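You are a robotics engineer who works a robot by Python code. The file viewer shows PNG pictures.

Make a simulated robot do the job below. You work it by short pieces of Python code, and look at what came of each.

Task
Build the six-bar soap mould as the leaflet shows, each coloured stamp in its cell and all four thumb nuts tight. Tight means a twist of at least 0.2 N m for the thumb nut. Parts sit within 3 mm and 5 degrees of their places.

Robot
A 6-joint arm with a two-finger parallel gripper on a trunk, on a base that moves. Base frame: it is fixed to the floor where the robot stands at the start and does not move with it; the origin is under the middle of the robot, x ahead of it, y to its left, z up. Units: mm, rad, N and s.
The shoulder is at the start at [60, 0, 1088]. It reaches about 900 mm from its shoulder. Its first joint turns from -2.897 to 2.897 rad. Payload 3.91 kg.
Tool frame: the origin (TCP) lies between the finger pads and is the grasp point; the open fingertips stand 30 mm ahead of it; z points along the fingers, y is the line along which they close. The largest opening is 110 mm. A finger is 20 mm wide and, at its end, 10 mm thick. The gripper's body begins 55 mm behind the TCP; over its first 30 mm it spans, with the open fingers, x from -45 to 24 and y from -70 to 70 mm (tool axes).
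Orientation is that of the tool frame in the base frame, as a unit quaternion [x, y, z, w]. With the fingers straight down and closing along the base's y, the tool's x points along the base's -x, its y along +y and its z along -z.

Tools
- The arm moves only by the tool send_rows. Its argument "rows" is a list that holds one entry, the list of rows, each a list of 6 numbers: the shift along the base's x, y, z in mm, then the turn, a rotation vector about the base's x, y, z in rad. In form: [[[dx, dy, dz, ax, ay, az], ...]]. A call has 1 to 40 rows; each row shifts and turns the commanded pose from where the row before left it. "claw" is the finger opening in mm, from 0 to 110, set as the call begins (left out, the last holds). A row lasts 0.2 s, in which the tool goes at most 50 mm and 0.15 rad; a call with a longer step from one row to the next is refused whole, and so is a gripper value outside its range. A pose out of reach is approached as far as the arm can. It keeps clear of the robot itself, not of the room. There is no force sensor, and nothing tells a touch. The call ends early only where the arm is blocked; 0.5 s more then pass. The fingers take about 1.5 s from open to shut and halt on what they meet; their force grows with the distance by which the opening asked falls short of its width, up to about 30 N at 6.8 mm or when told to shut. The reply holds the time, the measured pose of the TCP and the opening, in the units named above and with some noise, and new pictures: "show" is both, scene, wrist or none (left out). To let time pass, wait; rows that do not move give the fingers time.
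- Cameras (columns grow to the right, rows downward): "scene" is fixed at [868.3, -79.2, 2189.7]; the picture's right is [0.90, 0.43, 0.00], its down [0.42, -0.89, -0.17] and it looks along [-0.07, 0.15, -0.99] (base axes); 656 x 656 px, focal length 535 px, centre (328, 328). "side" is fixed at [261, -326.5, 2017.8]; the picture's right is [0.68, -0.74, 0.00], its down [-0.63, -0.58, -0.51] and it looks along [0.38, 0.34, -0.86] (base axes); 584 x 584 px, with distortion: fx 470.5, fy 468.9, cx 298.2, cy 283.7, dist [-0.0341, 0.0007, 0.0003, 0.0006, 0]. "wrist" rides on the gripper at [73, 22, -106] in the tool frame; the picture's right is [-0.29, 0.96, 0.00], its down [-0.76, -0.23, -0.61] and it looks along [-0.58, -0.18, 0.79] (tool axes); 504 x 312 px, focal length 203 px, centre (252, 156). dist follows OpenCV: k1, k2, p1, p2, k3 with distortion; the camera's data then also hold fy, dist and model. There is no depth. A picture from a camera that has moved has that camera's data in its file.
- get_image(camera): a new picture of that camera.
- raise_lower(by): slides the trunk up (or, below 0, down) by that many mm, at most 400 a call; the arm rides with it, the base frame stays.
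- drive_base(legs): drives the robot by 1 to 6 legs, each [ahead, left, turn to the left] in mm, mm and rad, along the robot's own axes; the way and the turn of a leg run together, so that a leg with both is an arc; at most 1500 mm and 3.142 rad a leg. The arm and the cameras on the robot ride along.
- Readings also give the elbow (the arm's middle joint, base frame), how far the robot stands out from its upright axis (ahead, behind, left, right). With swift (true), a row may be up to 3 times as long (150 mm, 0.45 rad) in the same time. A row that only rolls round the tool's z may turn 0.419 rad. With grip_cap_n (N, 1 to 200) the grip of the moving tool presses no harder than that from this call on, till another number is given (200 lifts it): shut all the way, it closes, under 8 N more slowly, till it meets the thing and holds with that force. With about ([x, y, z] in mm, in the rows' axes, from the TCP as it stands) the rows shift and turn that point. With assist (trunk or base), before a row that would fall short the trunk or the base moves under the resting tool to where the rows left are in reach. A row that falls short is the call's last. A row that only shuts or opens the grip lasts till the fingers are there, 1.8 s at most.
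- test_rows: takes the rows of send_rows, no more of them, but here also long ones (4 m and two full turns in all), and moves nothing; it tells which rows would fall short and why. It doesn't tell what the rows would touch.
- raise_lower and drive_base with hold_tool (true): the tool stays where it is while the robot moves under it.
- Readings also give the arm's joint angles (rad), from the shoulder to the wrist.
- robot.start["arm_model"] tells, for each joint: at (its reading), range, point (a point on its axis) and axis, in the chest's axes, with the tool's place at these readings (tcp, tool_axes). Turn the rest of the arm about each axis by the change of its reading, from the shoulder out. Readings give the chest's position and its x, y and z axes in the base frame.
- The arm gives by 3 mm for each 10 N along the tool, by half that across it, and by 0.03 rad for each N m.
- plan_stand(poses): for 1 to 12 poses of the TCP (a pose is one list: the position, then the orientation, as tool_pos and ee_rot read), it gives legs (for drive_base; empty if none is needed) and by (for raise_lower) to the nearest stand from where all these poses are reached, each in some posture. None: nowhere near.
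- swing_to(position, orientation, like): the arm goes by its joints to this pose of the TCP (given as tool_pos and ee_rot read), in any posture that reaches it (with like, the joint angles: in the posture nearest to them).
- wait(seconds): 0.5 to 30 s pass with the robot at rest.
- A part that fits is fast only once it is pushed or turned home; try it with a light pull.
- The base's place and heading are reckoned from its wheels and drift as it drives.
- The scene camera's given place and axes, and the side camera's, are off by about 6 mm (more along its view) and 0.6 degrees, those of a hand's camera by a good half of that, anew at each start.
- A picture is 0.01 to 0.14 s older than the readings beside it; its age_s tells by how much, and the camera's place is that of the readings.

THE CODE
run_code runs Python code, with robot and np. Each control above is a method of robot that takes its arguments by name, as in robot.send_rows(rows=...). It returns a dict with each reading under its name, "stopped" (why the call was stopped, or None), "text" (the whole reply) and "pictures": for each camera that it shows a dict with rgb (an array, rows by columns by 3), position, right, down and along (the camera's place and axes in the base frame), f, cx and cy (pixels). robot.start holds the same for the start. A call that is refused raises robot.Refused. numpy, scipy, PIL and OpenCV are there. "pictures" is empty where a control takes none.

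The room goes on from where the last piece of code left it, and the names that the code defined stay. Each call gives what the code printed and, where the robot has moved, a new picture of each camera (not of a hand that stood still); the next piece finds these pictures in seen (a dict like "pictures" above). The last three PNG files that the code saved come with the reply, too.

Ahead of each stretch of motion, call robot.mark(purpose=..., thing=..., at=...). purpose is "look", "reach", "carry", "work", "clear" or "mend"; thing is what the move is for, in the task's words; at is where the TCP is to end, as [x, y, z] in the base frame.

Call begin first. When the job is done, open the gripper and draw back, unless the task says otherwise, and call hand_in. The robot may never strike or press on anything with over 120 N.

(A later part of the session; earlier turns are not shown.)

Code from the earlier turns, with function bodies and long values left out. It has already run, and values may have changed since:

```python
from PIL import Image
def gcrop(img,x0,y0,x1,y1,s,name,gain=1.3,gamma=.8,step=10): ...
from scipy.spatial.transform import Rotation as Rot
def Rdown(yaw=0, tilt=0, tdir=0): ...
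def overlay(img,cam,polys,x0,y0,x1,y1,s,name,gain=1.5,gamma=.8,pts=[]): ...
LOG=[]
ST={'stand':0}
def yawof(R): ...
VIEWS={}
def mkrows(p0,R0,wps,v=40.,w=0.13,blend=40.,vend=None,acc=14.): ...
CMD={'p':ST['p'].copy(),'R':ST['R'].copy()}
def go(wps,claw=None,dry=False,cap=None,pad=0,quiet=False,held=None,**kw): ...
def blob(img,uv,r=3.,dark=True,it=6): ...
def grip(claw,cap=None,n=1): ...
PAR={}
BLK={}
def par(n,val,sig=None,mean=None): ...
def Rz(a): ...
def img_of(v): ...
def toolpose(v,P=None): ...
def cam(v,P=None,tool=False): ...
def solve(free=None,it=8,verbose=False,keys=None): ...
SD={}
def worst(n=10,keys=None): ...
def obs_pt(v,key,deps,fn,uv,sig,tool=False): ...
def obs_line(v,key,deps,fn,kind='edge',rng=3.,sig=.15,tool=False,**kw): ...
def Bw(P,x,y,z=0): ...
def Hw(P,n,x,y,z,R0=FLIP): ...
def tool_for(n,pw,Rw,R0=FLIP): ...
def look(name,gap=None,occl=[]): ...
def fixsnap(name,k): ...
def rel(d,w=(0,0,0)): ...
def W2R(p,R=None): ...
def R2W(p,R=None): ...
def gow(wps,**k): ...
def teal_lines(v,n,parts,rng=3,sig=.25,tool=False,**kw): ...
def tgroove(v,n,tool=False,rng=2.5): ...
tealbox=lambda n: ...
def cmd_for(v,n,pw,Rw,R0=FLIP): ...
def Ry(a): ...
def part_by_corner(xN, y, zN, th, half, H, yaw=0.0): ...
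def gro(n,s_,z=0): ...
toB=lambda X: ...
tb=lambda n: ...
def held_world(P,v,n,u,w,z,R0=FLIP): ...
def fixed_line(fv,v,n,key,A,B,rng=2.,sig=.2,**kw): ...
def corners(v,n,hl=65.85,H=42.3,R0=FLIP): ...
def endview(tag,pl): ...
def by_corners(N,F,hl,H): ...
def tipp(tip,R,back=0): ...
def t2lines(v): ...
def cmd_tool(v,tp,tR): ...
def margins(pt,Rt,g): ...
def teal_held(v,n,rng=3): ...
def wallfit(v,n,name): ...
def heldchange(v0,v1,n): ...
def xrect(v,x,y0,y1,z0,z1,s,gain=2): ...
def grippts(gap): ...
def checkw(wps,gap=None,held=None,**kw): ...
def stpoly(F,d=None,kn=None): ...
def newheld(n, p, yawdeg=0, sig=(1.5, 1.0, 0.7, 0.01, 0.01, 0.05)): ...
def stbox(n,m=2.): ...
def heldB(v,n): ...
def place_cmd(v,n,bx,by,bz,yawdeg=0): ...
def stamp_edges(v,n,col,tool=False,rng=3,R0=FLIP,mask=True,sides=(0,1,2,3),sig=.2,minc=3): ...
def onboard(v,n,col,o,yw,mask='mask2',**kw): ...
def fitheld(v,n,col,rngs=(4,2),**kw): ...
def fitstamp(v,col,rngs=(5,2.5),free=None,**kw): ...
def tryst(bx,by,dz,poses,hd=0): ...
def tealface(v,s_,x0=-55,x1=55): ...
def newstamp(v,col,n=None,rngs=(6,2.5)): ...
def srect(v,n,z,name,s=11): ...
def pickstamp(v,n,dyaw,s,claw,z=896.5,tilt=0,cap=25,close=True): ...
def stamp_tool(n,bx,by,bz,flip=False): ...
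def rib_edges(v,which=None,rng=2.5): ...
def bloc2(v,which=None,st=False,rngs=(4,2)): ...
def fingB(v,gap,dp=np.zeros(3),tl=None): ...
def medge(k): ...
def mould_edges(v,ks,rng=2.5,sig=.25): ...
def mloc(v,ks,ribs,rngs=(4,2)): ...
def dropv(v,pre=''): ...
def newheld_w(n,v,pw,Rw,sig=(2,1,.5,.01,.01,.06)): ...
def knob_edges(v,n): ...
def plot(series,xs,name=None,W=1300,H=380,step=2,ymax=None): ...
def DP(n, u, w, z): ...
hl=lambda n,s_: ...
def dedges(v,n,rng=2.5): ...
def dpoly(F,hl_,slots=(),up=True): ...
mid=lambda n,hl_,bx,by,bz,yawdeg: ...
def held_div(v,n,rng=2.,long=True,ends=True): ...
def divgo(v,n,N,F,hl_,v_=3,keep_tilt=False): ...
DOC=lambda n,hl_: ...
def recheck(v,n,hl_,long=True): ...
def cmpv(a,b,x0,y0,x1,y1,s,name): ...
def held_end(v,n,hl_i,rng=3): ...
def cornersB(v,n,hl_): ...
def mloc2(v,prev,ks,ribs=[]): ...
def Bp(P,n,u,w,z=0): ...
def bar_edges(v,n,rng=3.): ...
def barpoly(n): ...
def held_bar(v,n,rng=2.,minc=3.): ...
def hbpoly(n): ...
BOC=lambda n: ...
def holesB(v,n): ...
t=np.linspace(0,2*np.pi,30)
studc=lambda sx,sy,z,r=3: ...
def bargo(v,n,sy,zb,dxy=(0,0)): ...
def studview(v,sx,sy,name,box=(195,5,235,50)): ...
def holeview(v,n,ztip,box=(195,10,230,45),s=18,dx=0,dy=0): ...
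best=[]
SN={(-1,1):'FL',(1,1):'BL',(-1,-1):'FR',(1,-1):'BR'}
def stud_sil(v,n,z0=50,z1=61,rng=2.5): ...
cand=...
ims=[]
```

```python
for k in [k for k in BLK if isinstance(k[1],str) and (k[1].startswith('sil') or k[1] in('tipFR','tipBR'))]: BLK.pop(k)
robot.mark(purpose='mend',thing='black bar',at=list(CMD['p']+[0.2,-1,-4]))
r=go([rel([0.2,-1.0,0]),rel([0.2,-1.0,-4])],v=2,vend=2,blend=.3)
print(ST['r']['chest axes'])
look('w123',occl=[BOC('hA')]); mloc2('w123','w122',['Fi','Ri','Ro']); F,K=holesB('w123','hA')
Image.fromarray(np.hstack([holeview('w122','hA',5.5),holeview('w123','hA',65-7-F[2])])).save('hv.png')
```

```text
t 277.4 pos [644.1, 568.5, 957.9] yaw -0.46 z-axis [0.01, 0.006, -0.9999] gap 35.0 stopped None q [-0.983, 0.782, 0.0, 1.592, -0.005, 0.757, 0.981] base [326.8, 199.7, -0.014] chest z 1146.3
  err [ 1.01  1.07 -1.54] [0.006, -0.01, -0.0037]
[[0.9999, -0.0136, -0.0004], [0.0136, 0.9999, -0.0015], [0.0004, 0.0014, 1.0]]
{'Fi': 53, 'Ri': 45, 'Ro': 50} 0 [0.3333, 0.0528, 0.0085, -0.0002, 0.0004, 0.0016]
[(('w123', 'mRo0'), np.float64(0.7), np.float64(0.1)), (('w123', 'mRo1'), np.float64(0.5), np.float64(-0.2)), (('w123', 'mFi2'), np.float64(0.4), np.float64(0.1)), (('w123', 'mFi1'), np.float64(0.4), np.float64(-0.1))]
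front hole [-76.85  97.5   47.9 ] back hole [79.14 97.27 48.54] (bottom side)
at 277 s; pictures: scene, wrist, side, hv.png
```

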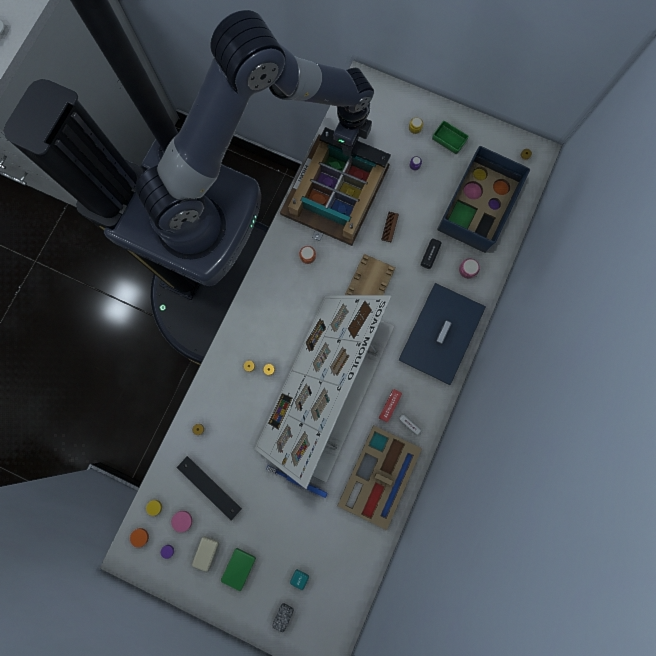

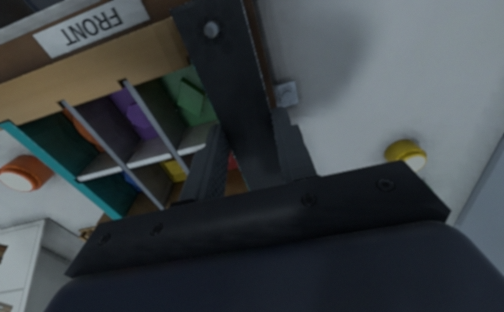

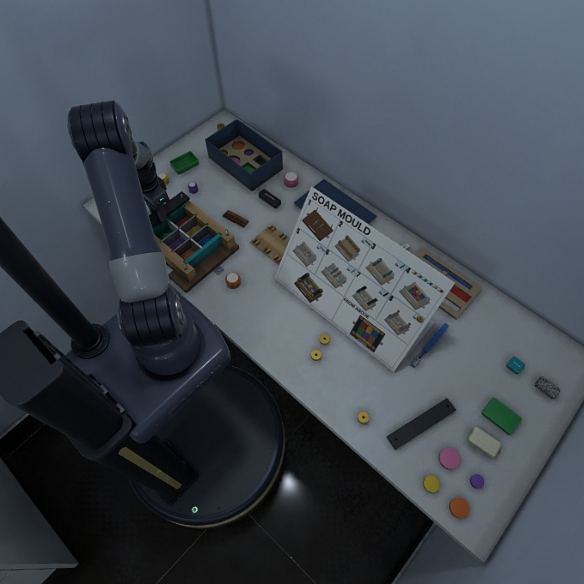

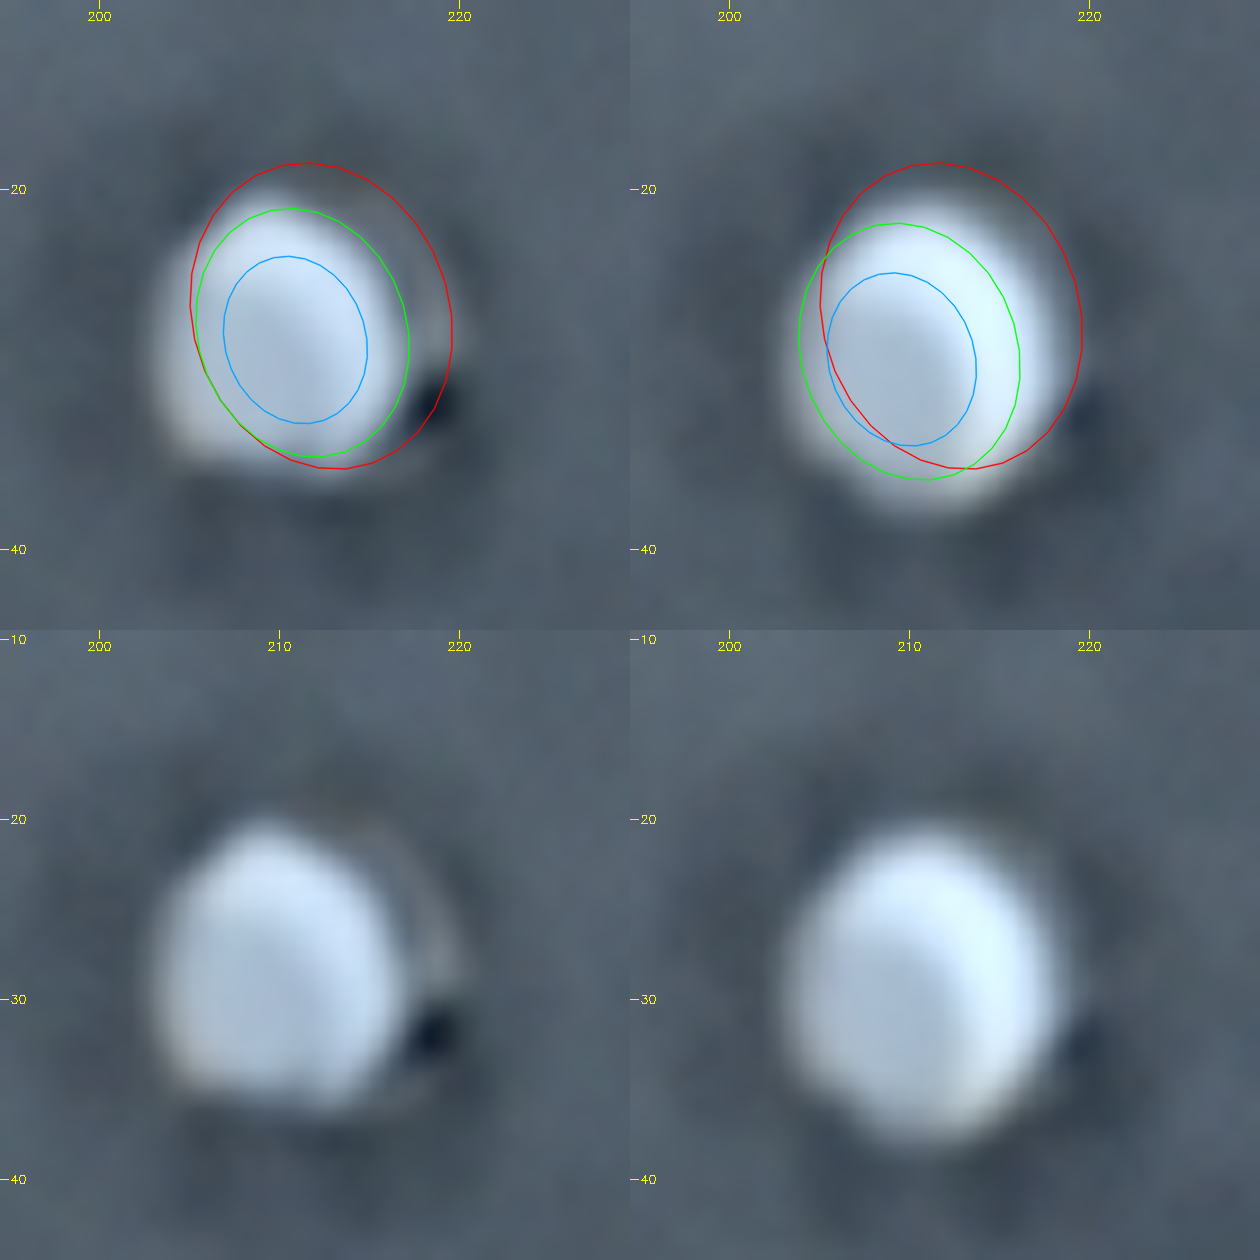

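```python
robot.mark(purpose='carry',thing='black bar',at=list(CMD['p']+[0,0,-6]))
r=go([rel([0,0,-6.2])],v=3,vend=2)
print(ST['r']['chest axes'])
look('w124',occl=[BOC('hA')]); mloc2('w124','w123',['Fi','Ri','Ro']); F,K=holesB('w124','hA')
Image.fromarray(np.hstack([holeview('w123','hA',10),holeview('w124','hA',65-7-F[2])])).save('hv.png')
```

```text
t 278.2 pos [643.2, 568.2, 955.0] yaw -0.46 z-axis [0.008, 0.006, -1.0] gap 35.0 stopped None q [-0.983, 0.791, 0.0, 1.592, -0.003, 0.75, 0.979] base [326.8, 199.6, -0.014] chest z 1146.4
  err [0.11 0.77 1.76] [0.006, -0.008, -0.0037]
[[0.9999, -0.0136, -0.0003], [0.0136, 0.9999, -0.0013], [0.0003, 0.0013, 1.0]]
{'Fi': 52, 'Ri': 45, 'Ro': 49} 0 [0.4284, -0.1766, 0.2964, -0.0007, -0.0002, 0.0014]
[(('w124', 'mRo0'), np.float64(0.8), np.float64(0.2)), (('w124', 'mFi2'), np.float64(0.5), np.float64(0.1)), (('w124', 'mFi1'), np.float64(0.3), np.float64(-0.1)), (('w124', 'mRo1'), np.float64(0.2), np.float64(-0.2))]
front hole [-77.54  97.93  44.63] back hole [78.46 97.7  45.13] (bottom side)
at 278 s; pictures: scene, wrist, side, hv.png
```

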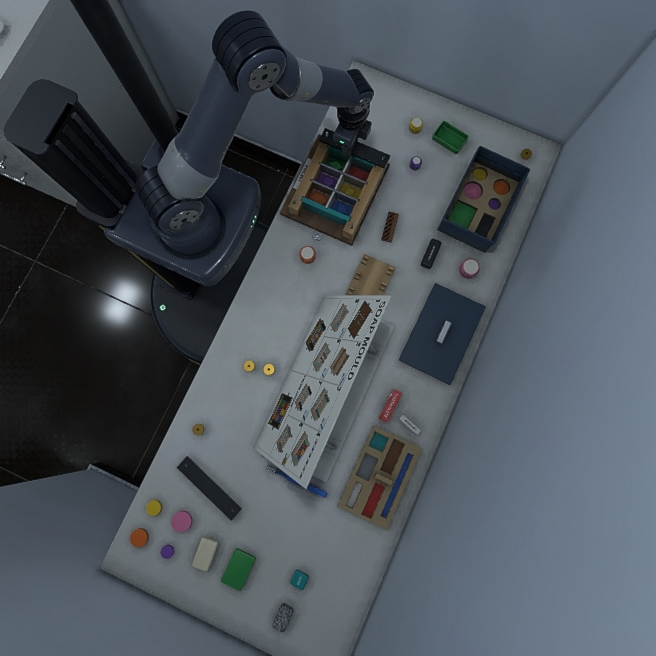

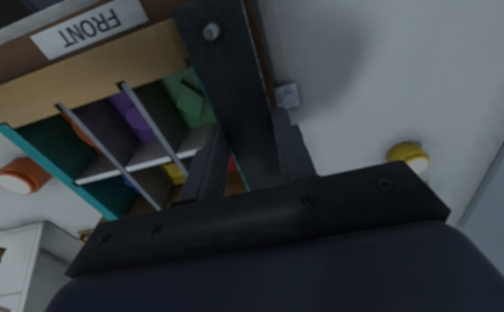

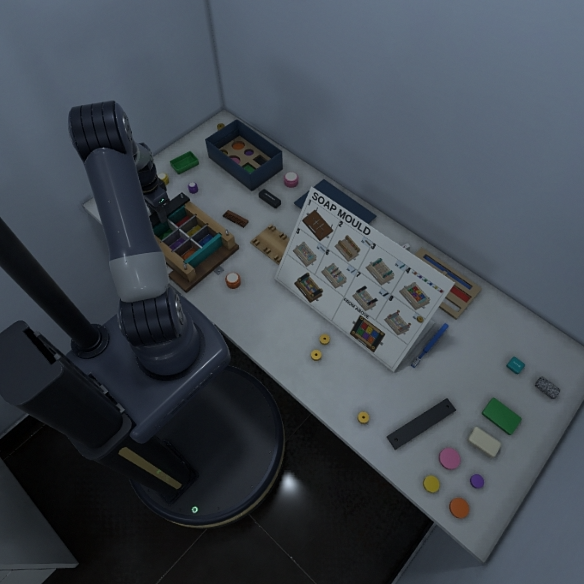

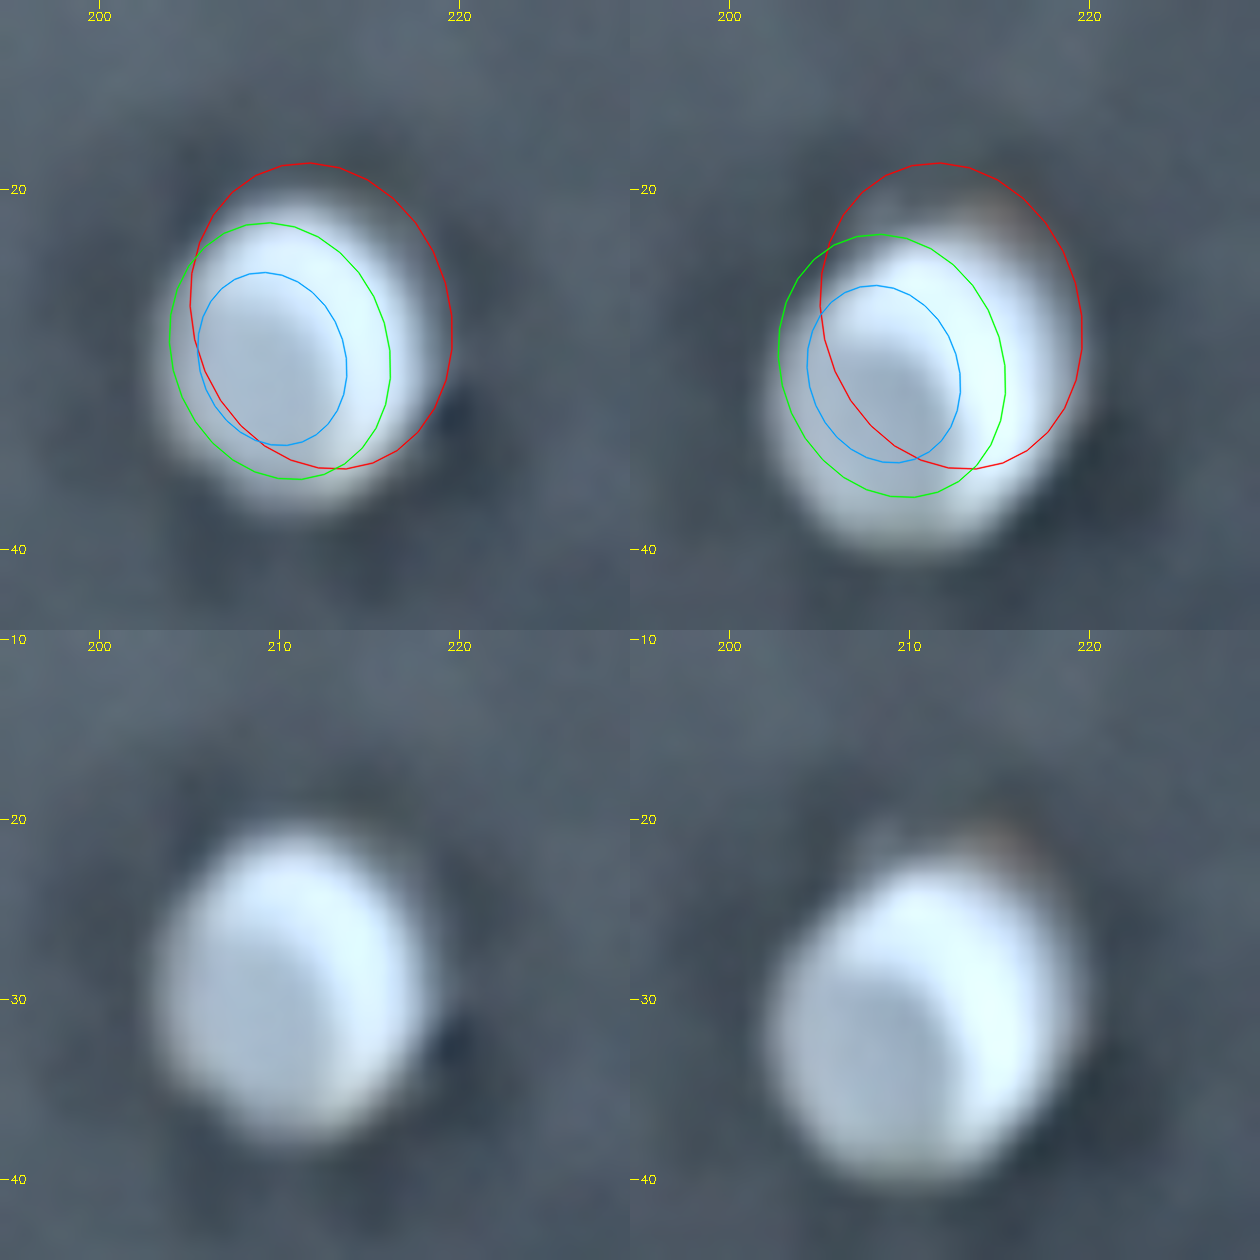

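```python
robot.mark(purpose='clear',thing='black bar',at=list(CMD['p']+[0,0,50]))
grip(46)
print(ST['r']['chest axes'])
look('w125',occl=[BOC('hA')]); mloc2('w125','w124',['Fi','Ri','Ro']); F,K=holesB('w125','hA')
a=overlay(img_of('w124'),cam('w124',tool=True),hbpoly('hA'),150,0,320,200,5,None,gain=2.2);b=overlay(img_of('w125'),cam('w125',tool=True),hbpoly('hA'),150,0,320,200,5,None,gain=2.2)
Image.fromarray(np.hstack([a,b])).save('c125.png')
Image.fromarray(np.hstack([holeview('w124','hA',13),holeview('w125','hA',65-7-F[2])])).save('hv.png')
```

```text
t 278.8 pos [643.4, 568.2, 951.8] yaw -0.46 z-axis [0.006, 0.002, -1.0] gap 45.7 stopped None q [-0.983, 0.794, 0.0, 1.592, -0.003, 0.749, 0.981] base [326.8, 199.6, -0.014] chest z 1146.3
[[0.9999, -0.0136, -0.0004], [0.0136, 0.9999, -0.0014], [0.0004, 0.0014, 1.0]]
{'Fi': 52, 'Ri': 45, 'Ro': 49} 0 [-0.346, 0.0222, -0.1572, 0.0002, -0.0, 0.0011]
[(('w125', 'mRo0'), np.float64(0.8), np.float64(0.3)), (('w125', 'mFi2'), np.float64(0.4), np.float64(0.1)), (('w125', 'mFi1'), np.float64(0.4), np.float64(-0.1)), (('w125', 'mRo1'), np.float64(0.2), np.float64(-0.2))]
front hole [-77.76  97.7   42.96] back hole [78.24 97.59 43.36] (bottom side)
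at 279 s; pictures: scene, wrist, side, c125.png, hv.png
```

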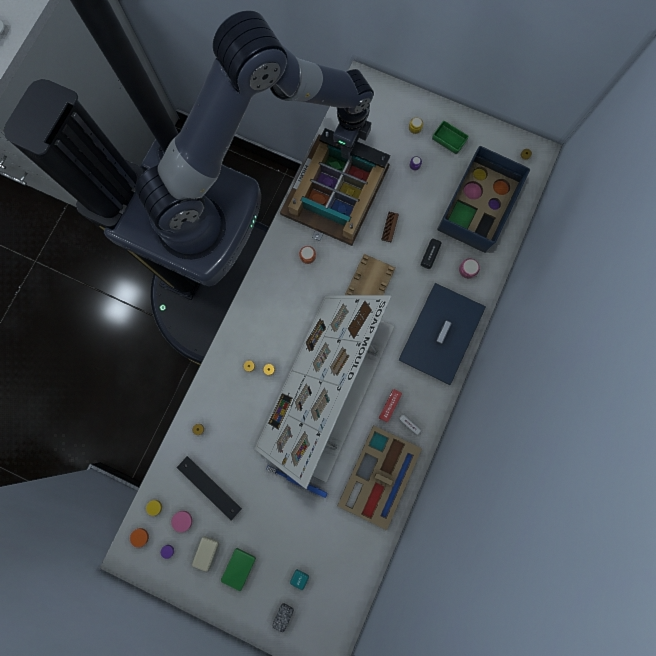

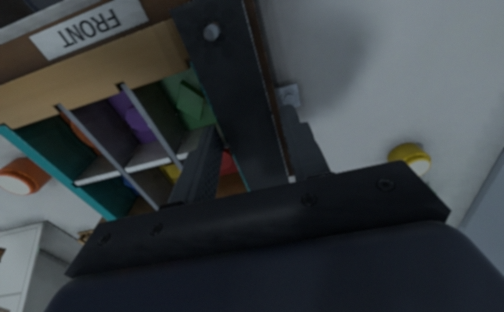

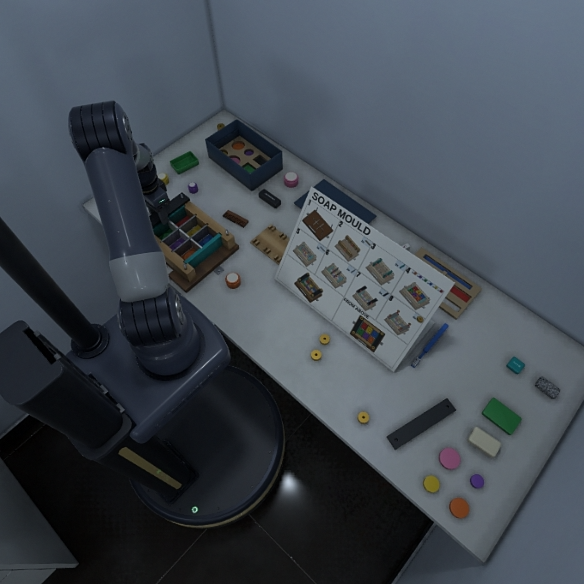

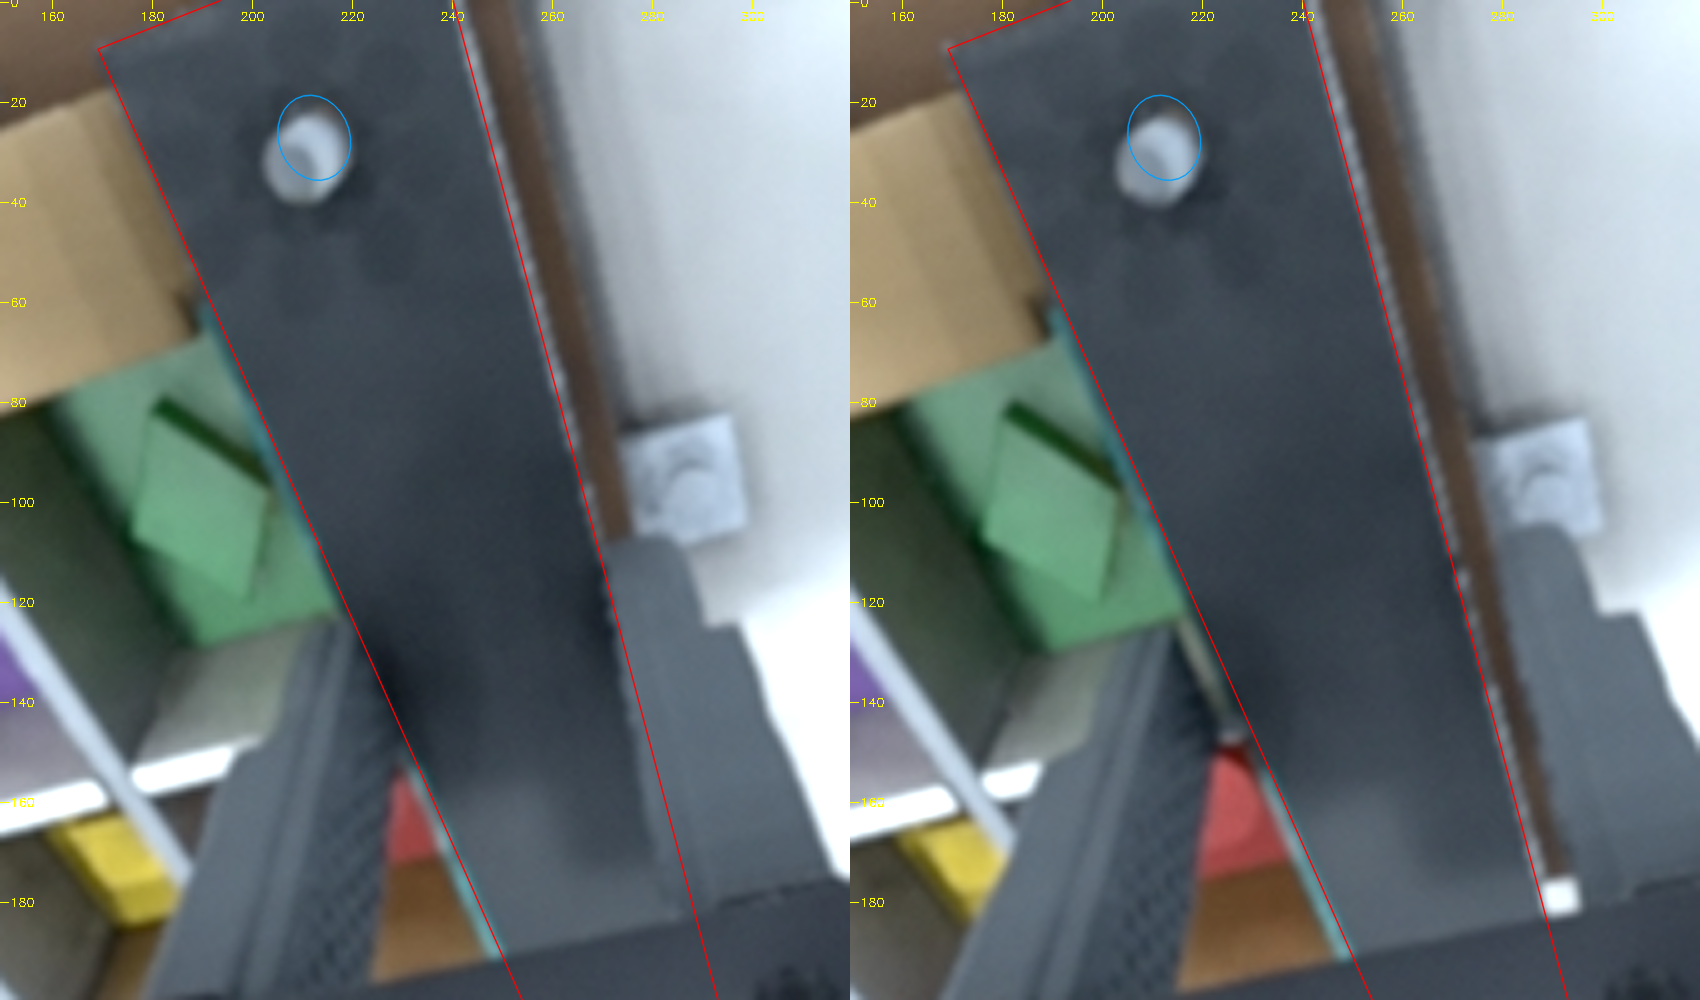

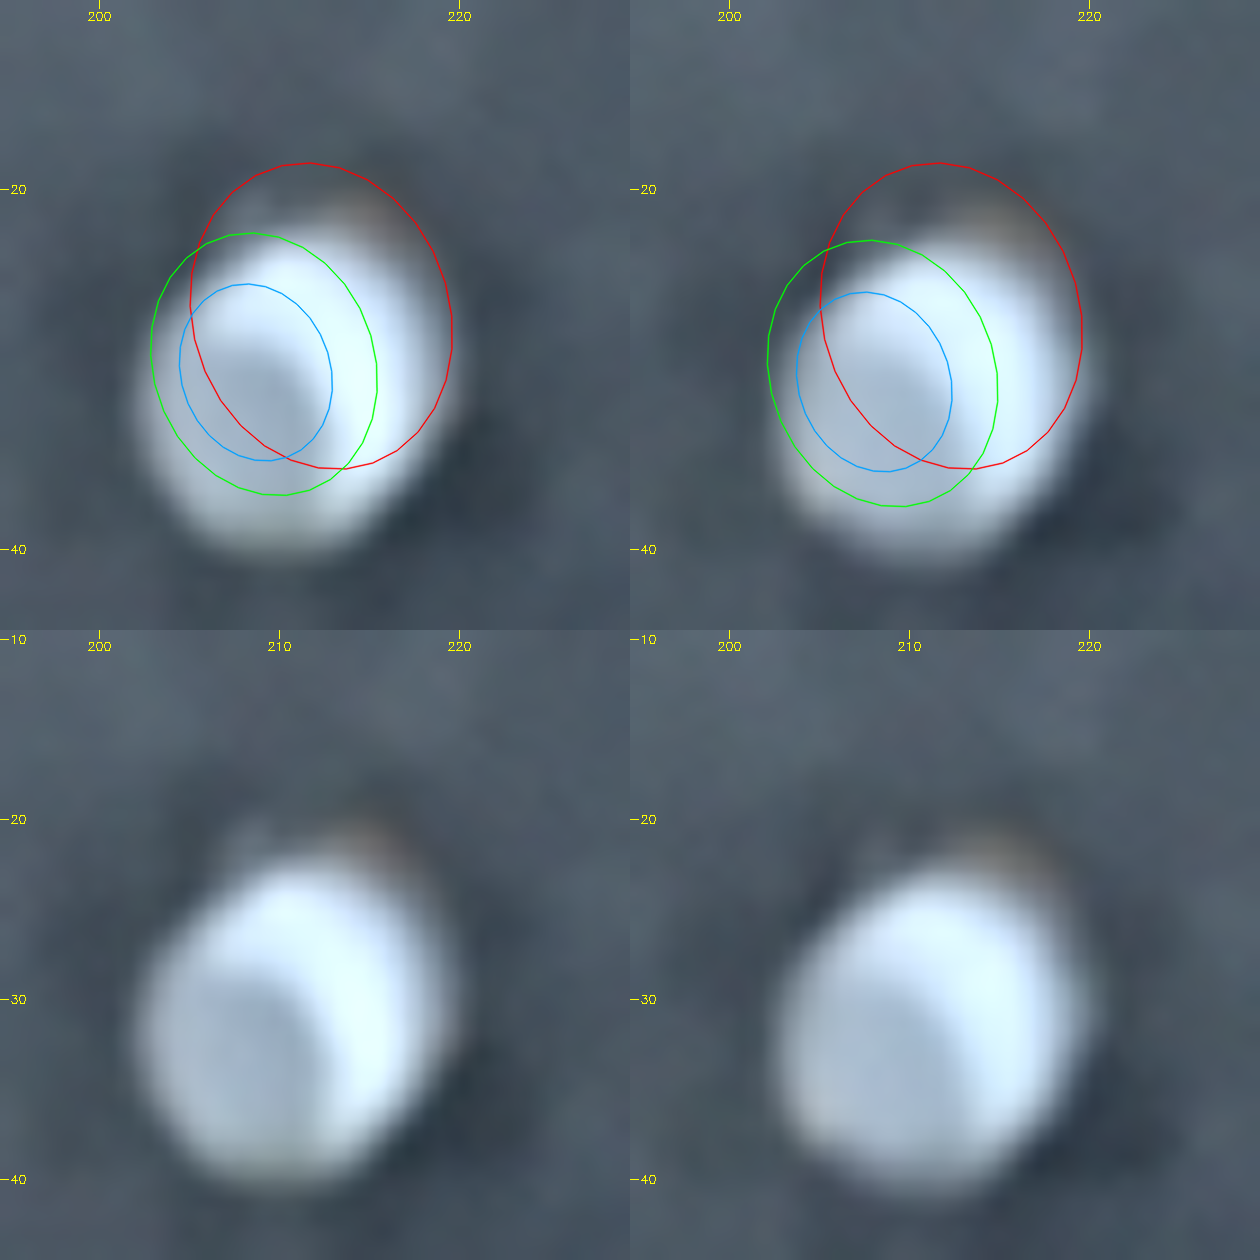

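```python
h1,h2=PAR['p_b1h1'],PAR['p_b1h2']; ang=np.arctan2(*(h2-h1)[1::-1]); par('barB',np.r_[(h1+h2)[:2]/2,868.2,ang],[5,5,2,.05]); print(PAR['barB'],np.degrees(ang))
pw,Rw=R2W(CMD['p'],CMD['R']); g=Bp(PAR,'barB',-12,0); Rb=Rdown(np.degrees(ang))
wps=[(pw+[0,0,58],Rw),(np.array([690,200,1015.]),Rdown(-7)),(np.array([g[0],g[1]+10,1000.]),Rb),(np.array([g[0],g[1],935.]),Rb)]
m,qs=checkw(wps,gap=48,blend=45,v=48)
rows,poses=mkrows(pw,Rw,wps,blend=45,v=48)
for p,R in poses[:8]: print(np.round(p,0))
print(len(rows),np.abs(np.diff(qs,axis=0)).max(0))
```

```text
[ 686.96 -350.17  868.2    -0.3 ] -16.95146725787727
n 25 ikerr 0.0 arm-leaf 129 grip-leaf 91 back 408 left 223 zmin 904.3 
 q min [-0.98  0.38  0.    0.87  0.    0.7  -0.79] 
 q max [1.08 1.17 0.   2.06 0.   1.16 0.97] end [ 1.08  1.17  0.    0.87  0.    1.11 -0.79]
[638. 565. 967.]
[638. 562. 995.]
[ 644.  526. 1011.]
[ 650.  479. 1012.]
[ 657.  431. 1013.]
[ 664.  384. 1013.]
[ 671.  337. 1014.]
[ 677.  289. 1014.]
25 [0.16 0.09 0.   0.17 0.   0.08 0.15]
at 279 s; pictures: none, as the robot has not moved
```

```python
robot.mark(purpose='reach',thing='black bar',at=list(W2R([g[0],g[1],893])))
r=gow(wps,claw=48,blend=45,v=48)
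look('w126'); 
overlay(img_of('w126'),cam('w126'),barpoly('barB'),150,0,340,200,5,'o126.png',gain=2.2)
fixsnap('S26','S'); fixsnap('D26','D')
a=gcrop(img_of('S26'),290,115,400,225,8,None,gain=2.2); b=gcrop(img_of('D26'),130,175,240,285,8,None,gain=2.2); Image.fromarray(np.hstack([a,b])).save('sd26.png')
```

```text
t 285.0 pos [667.4, -342.7, 934.9] yaw -17.95 z-axis [0.0095, 0.0086, -0.9999] gap 48.1 stopped None q [1.084, 1.159, 0.0, 0.881, 0.012, 1.103, -0.791] base [326.8, 199.6, -0.014] chest z 1147.7
  err [-0.28  1.54 -0.1 ] [0.0086, -0.0094, -0.0033]
at 285 s; pictures: scene, wrist, side, o126.png, sd26.png
```

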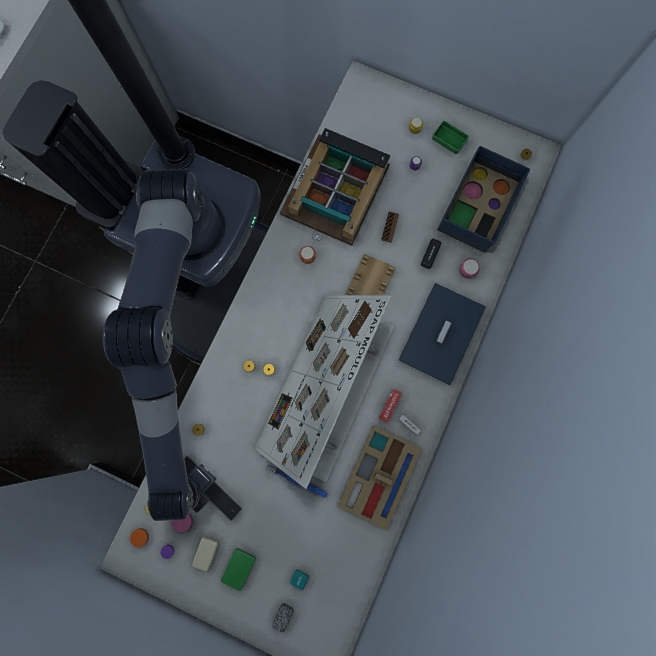

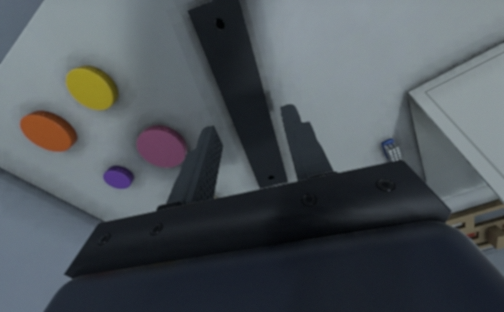

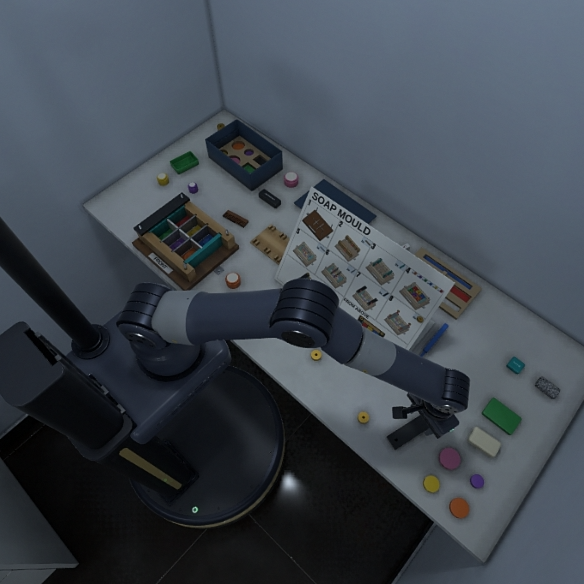

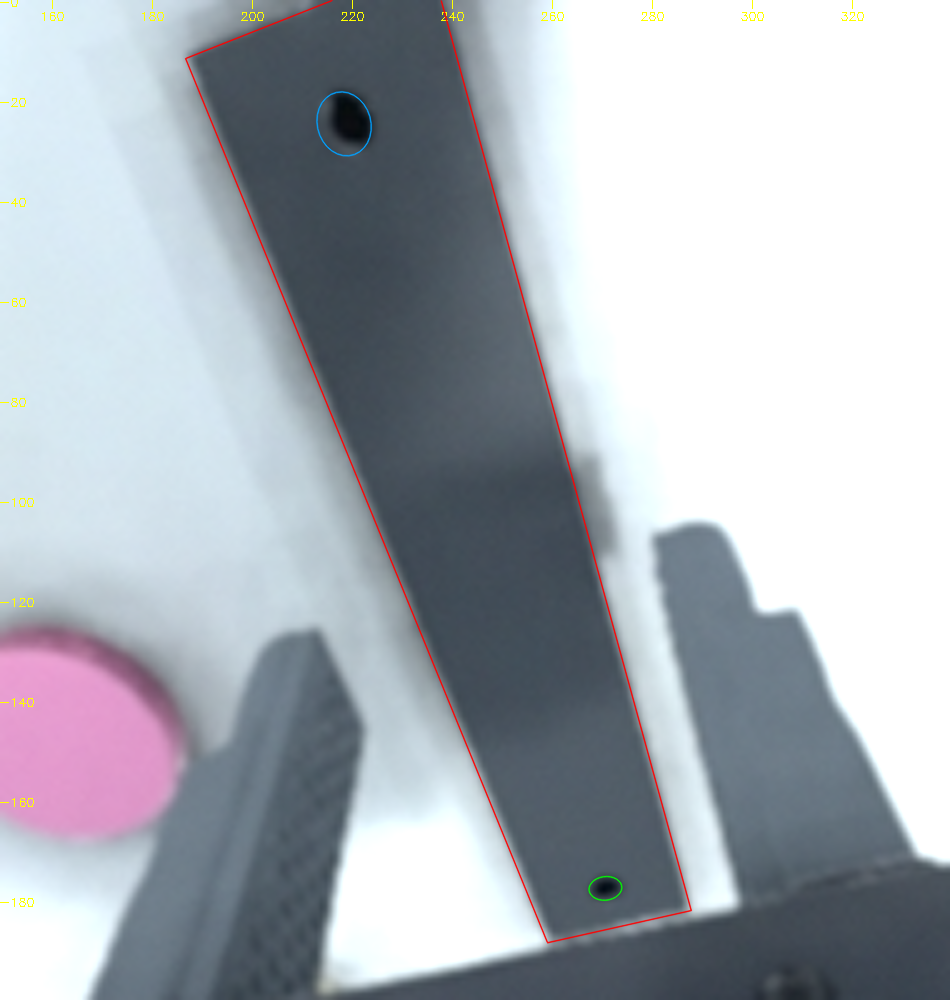

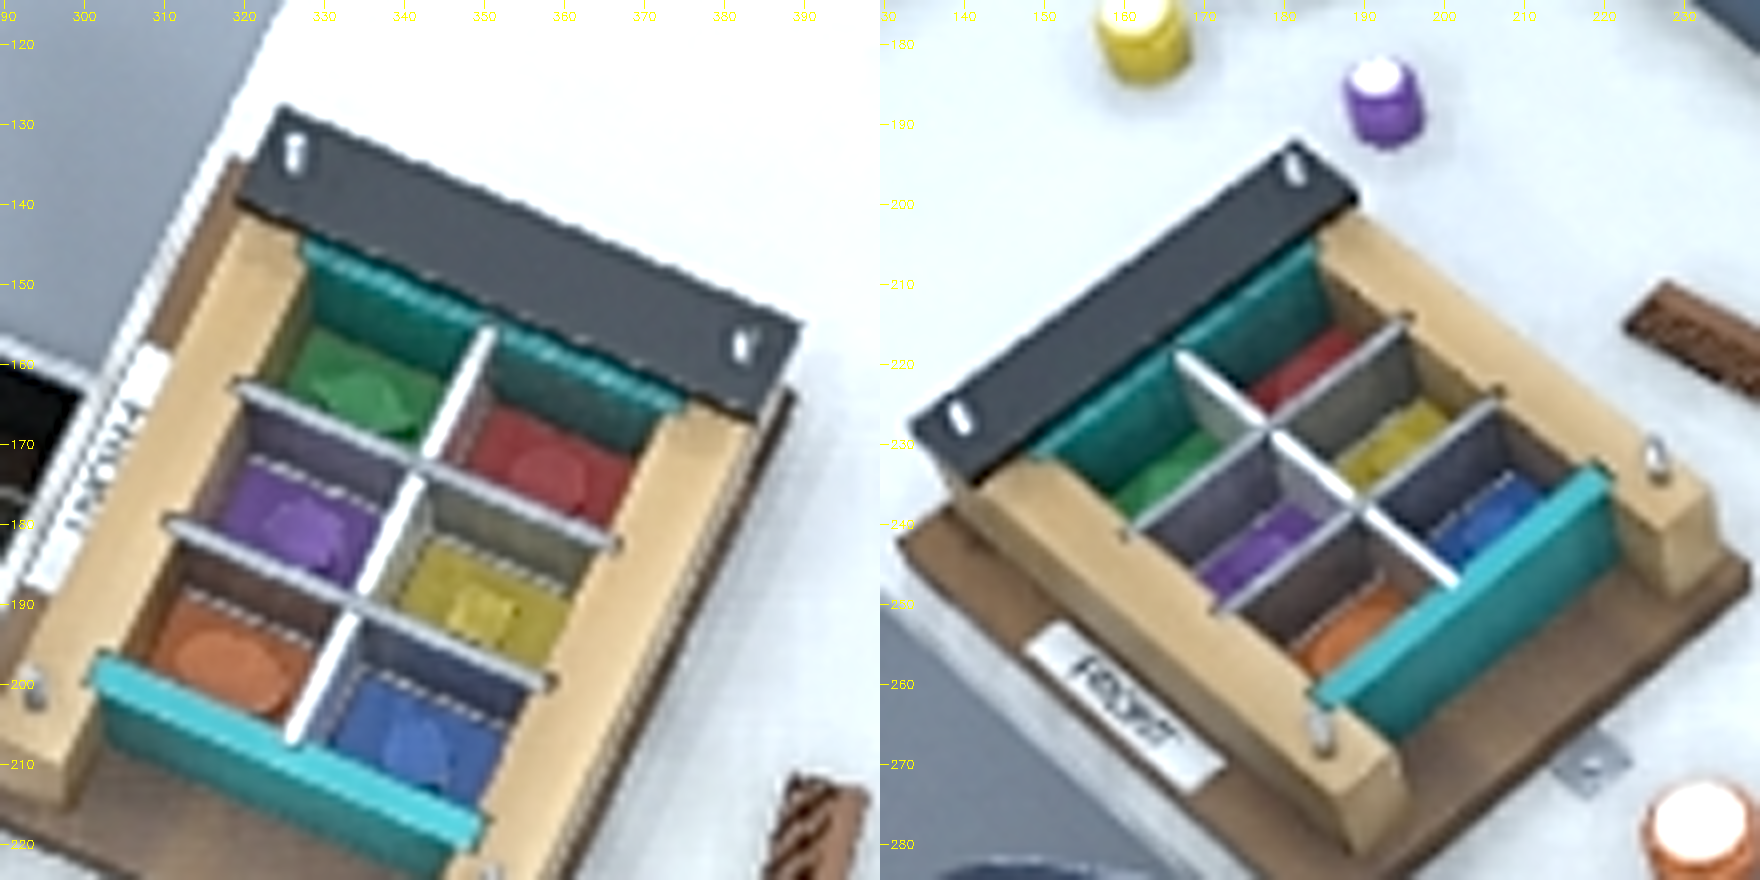

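```python
obs_pt('w126','barh1',['barB'],lambda P:Bp(P,'barB',78,0),blob(img_of('w126'),(270.6,177.2),2.5),.3)
for r_ in (3,1.5): print(bar_edges('w126','barB',r_)); solve(free=['barB'])
print(PAR['barB'],np.degrees(PAR['barB'][3]),SD['barB']); worst(6,lambda k:k[0]=='w126'); print(toolpose('w126')[0])
a=overlay(img_of('w126'),cam('w126'),barpoly('barB'),180,0,250,50,14,None,gain=3.5); b=gcrop(img_of('w126'),200,0,240,50,14,None,gain=4)
Image.fromarray(np.hstack([a,b])).save('o126.png')
```

```text
{'L10': 31, 'L11': 23, 'L12': 15, 'E1': 0, 'L-10': 32, 'L-11': 23, 'L-12': 14, 'E-1': 7}
{'L10': 31, 'L11': 23, 'L12': 15, 'E1': 0, 'L-10': 32, 'L-11': 23, 'L-12': 14, 'E-1': 6}
[ 686.66 -349.88  867.85   -0.3 ] -17.039722099916286 [0.08 0.06 0.32 0.  ]
[(('w126', 'barh1'), np.float64(0.8), np.float64(-0.7)), (('w126', 'barL-12'), np.float64(0.4), np.float64(-0.4)), (('w126', 'barL11'), np.float64(0.3), np.float64(0.2)), (('w126', 'barL12'), np.float64(0.3), np.float64(0.3)), (('w126', 'barE-1'), np.float64(0.3), np.float64(-0.1)), (('w126', 'barL10'), np.float64(0.2), np.float64(-0.1))]
[ 674.64 -344.36  936.51]
at 285 s; pictures: o126.png
```

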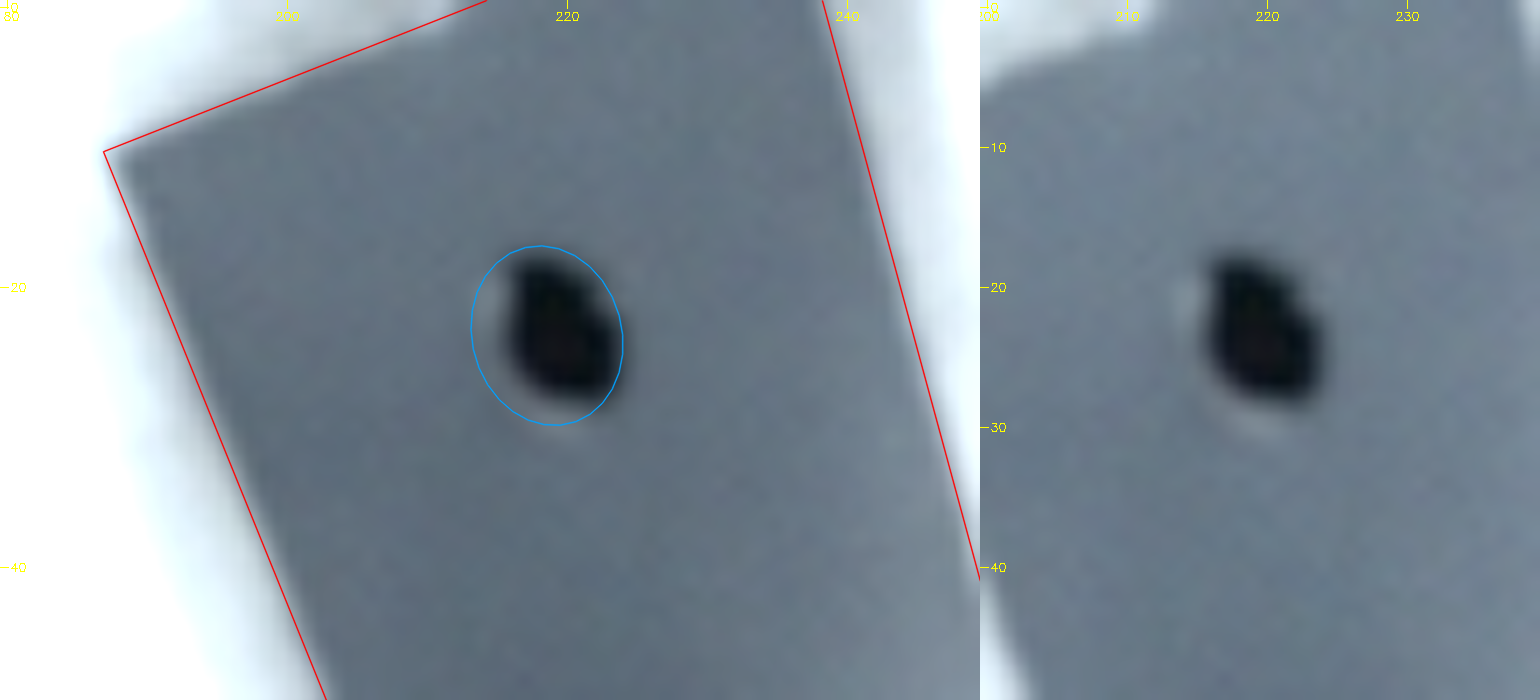

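```python
tp=Bp(PAR,'barB',-12,0,0); tp[2]=PAR['barB'][2]+25.5
p,R=cmd_tool('w126',tp,Rdown(np.degrees(PAR['barB'][3])))
print(p-CMD['p'],Rot.from_matrix(R@CMD['R'].T).as_rotvec())
R=Rot.from_rotvec(0.6*Rot.from_matrix(R@CMD['R'].T).as_rotvec()).as_matrix()@CMD['R']
r=go([(p+[0,0,20],R),(p,R)],v=20,vend=4,blend=8)
look('w127')
for r_ in (4,2): print(bar_edges('w127','barB',r_)); solve(free=['dv_w127'])
pt,Rt=toolpose('w127'); print(PAR['dv_w127'],pt); print(Rz(-PAR['barB'][3])@(pt+Rt@[0,0,30.7]-PAR['barB'][:3]))
overlay(img_of('w127'),cam('w127'),barpoly('barB'),150,0,340,200,5,'o127.png',gain=2.2)
```

```text
[  0.53  -2.02 -43.15] [-0.01  0.01  0.  ]
t 286.1 pos [669.1, -345.7, 891.8] yaw -18.06 z-axis [0.0056, -0.0029, -1.0] gap 48.1 stopped None q [1.082, 1.241, 0.0, 0.859, 0.003, 1.035, -0.782] base [326.8, 199.6, -0.014] chest z 1147.7
  err [ 0.89  0.56 -0.05] [0.0019, -0.0109, -0.0076]
{'L10': 38, 'L11': 27, 'L12': 7, 'E1': 0, 'L-10': 41, 'L-11': 27, 'L-12': 4, 'E-1': 2}
{'L10': 37, 'L11': 27, 'L12': 7, 'E1': 0, 'L-10': 41, 'L-11': 26, 'L-12': 5, 'E-1': 2}
[ 0.02  0.49  1.17  0.   -0.   -0.  ] [ 676.2  -347.31  893.01]
[-10.55  -0.69  -5.54]
at 286 s; pictures: scene, wrist, side, o127.png
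```

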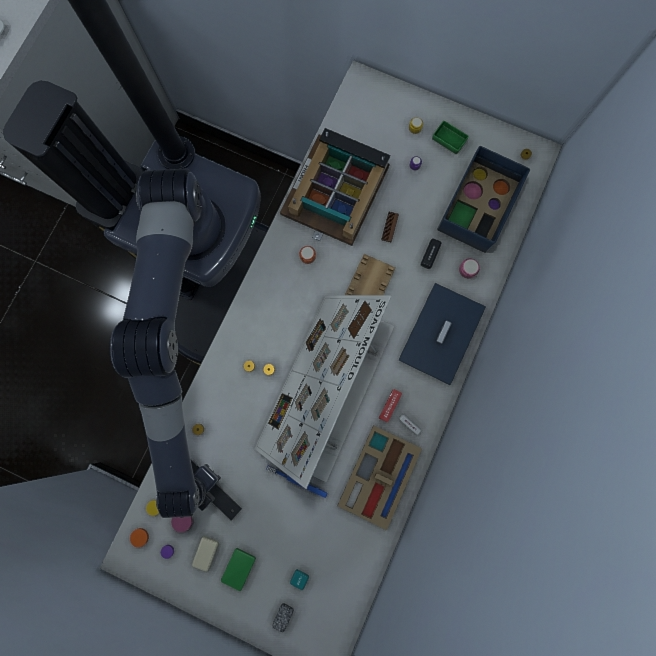

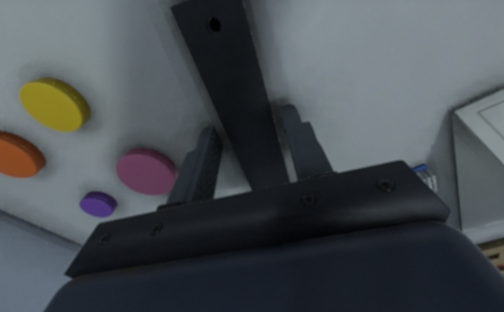

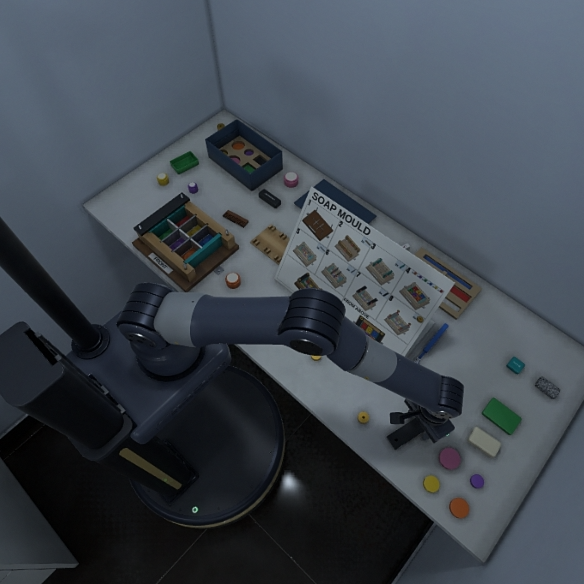

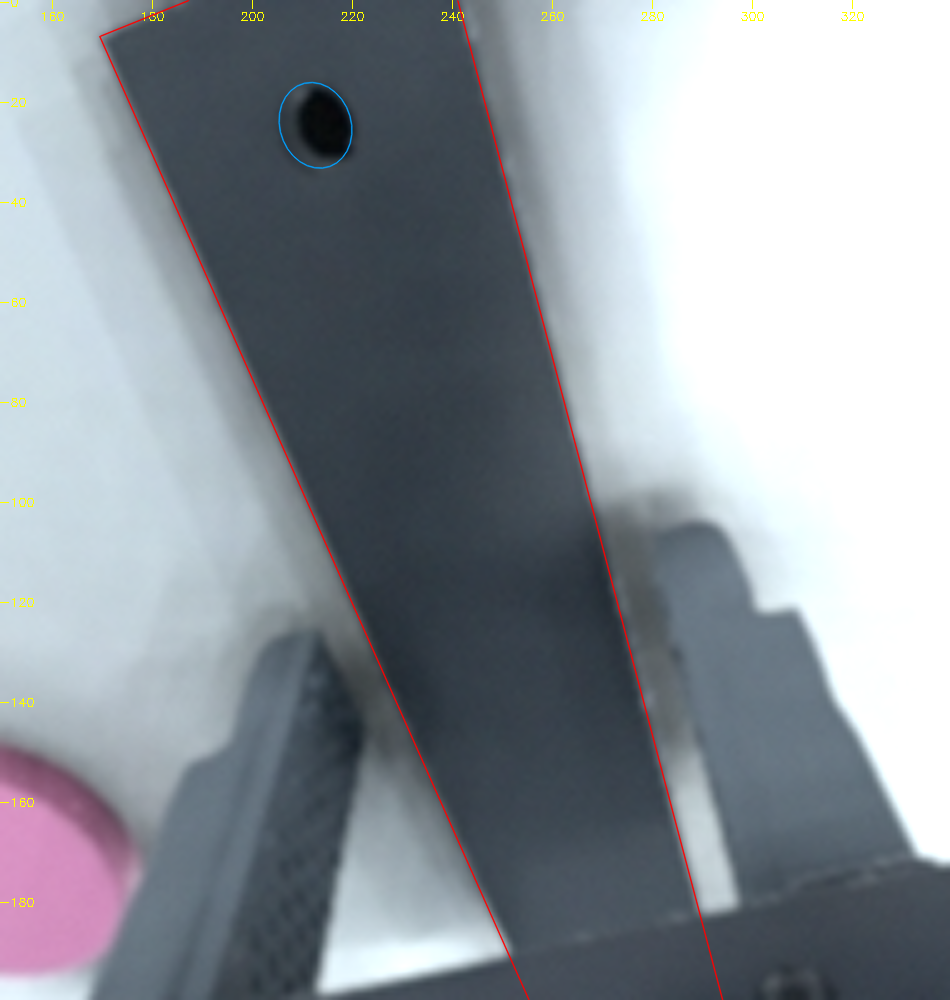

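```python
grip(0,cap=200)
look('w128'); PAR['dv_w128'][:]=PAR['dv_w127']
for r_ in (3,2): bar_edges('w128','barB',r_); solve(free=['dv_w128'])
newheld_w('hB','w128',PAR['barB'][:3],Rz(PAR['barB'][3]),sig=(1,.5,.4,.01,.005,.01)); dropv('w128','bar')
print(held_bar('w128','hB')); solve(free=['hB']); print(PAR['hB'][:3],np.degrees(PAR['hB'][3:]),SD['hB']); worst(5,lambda k:k[0]=='w128')
a=overlay(img_of('w128'),cam('w128',tool=True),hbpoly('hB'),150,0,320,200,5,None,gain=2.2); b=overlay(img_of('w128'),cam('w128',tool=True),hbpoly('hB'),190,0,240,50,20,None,gain=4)
Image.fromarray(np.hstack([a,b])).save('c128.png')
tp,tR=tool_for('hB',Bw(PAR,1.0,-98.4,67+7+8),Rz(PAR['board'][3])); print(tp,yawof(tR),tR[:,2]); tR=Rdown(yawof(tR))
pw,Rw=R2W(CMD['p'],CMD['R'])
wps=[(pw+[0,0,70],Rw),(np.array([660,-230,1000.]),Rdown(-12)),(np.array([655,200,1005.]),tR),(tp+[0,-25,12],tR),(tp+[0,0,1],tR)]
m,qs=checkw(wps,held=BOC('hB'),blend=40,v=48)
```

```text
t 286.9 pos [669.0, -345.5, 891.8] yaw -17.83 z-axis [0.0036, -0.0026, -1.0] gap 35.0 stopped None q [1.082, 1.241, 0.0, 0.859, 0.003, 1.038, -0.785] base [326.8, 199.7, -0.014] chest z 1147.7
hB [-10.77  -0.08  24.85] [ 0.06  0.28 -0.03]
{'L10': 22, 'L11': 18, 'L12': 0, 'L-10': 27, 'L-11': 17, 'L-12': 13, 'E': 4}
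[-10.76  -0.05  24.82] [ 0.05  0.19 -0.06] [0.07 0.11 0.26 0.01 0.   0.  ]
[(('w128', 'hbL11'), np.float64(0.4), np.float64(-0.2)), (('w128', 'hbE'), np.float64(0.3), np.float64(-0.0)), (('w128', 'hbL10'), np.float64(0.3), np.float64(0.2)), (('w128', 'hbL-12'), np.float64(0.3), np.float64(0.1)), (('w128', 'hbL-11'), np.float64(0.1), np.float64(-0.0))]
[641.44 369.63 985.88] 0.45946391518376545 [ 0.  0. -1.]
n 21 ikerr 0.0 arm-leaf 146 grip-leaf 38 back 363 left 418 zmin 873.1 
 q min [-0.62  0.34  0.    0.86 -0.01  0.61 -0.79] 
 q max [ 1.08  1.22  0.    2.18 -0.    1.1   0.61] end [-0.62  0.48  0.    2.05 -0.    0.61  0.61]
at 287 s; pictures: scene, wrist, side, c128.png
```

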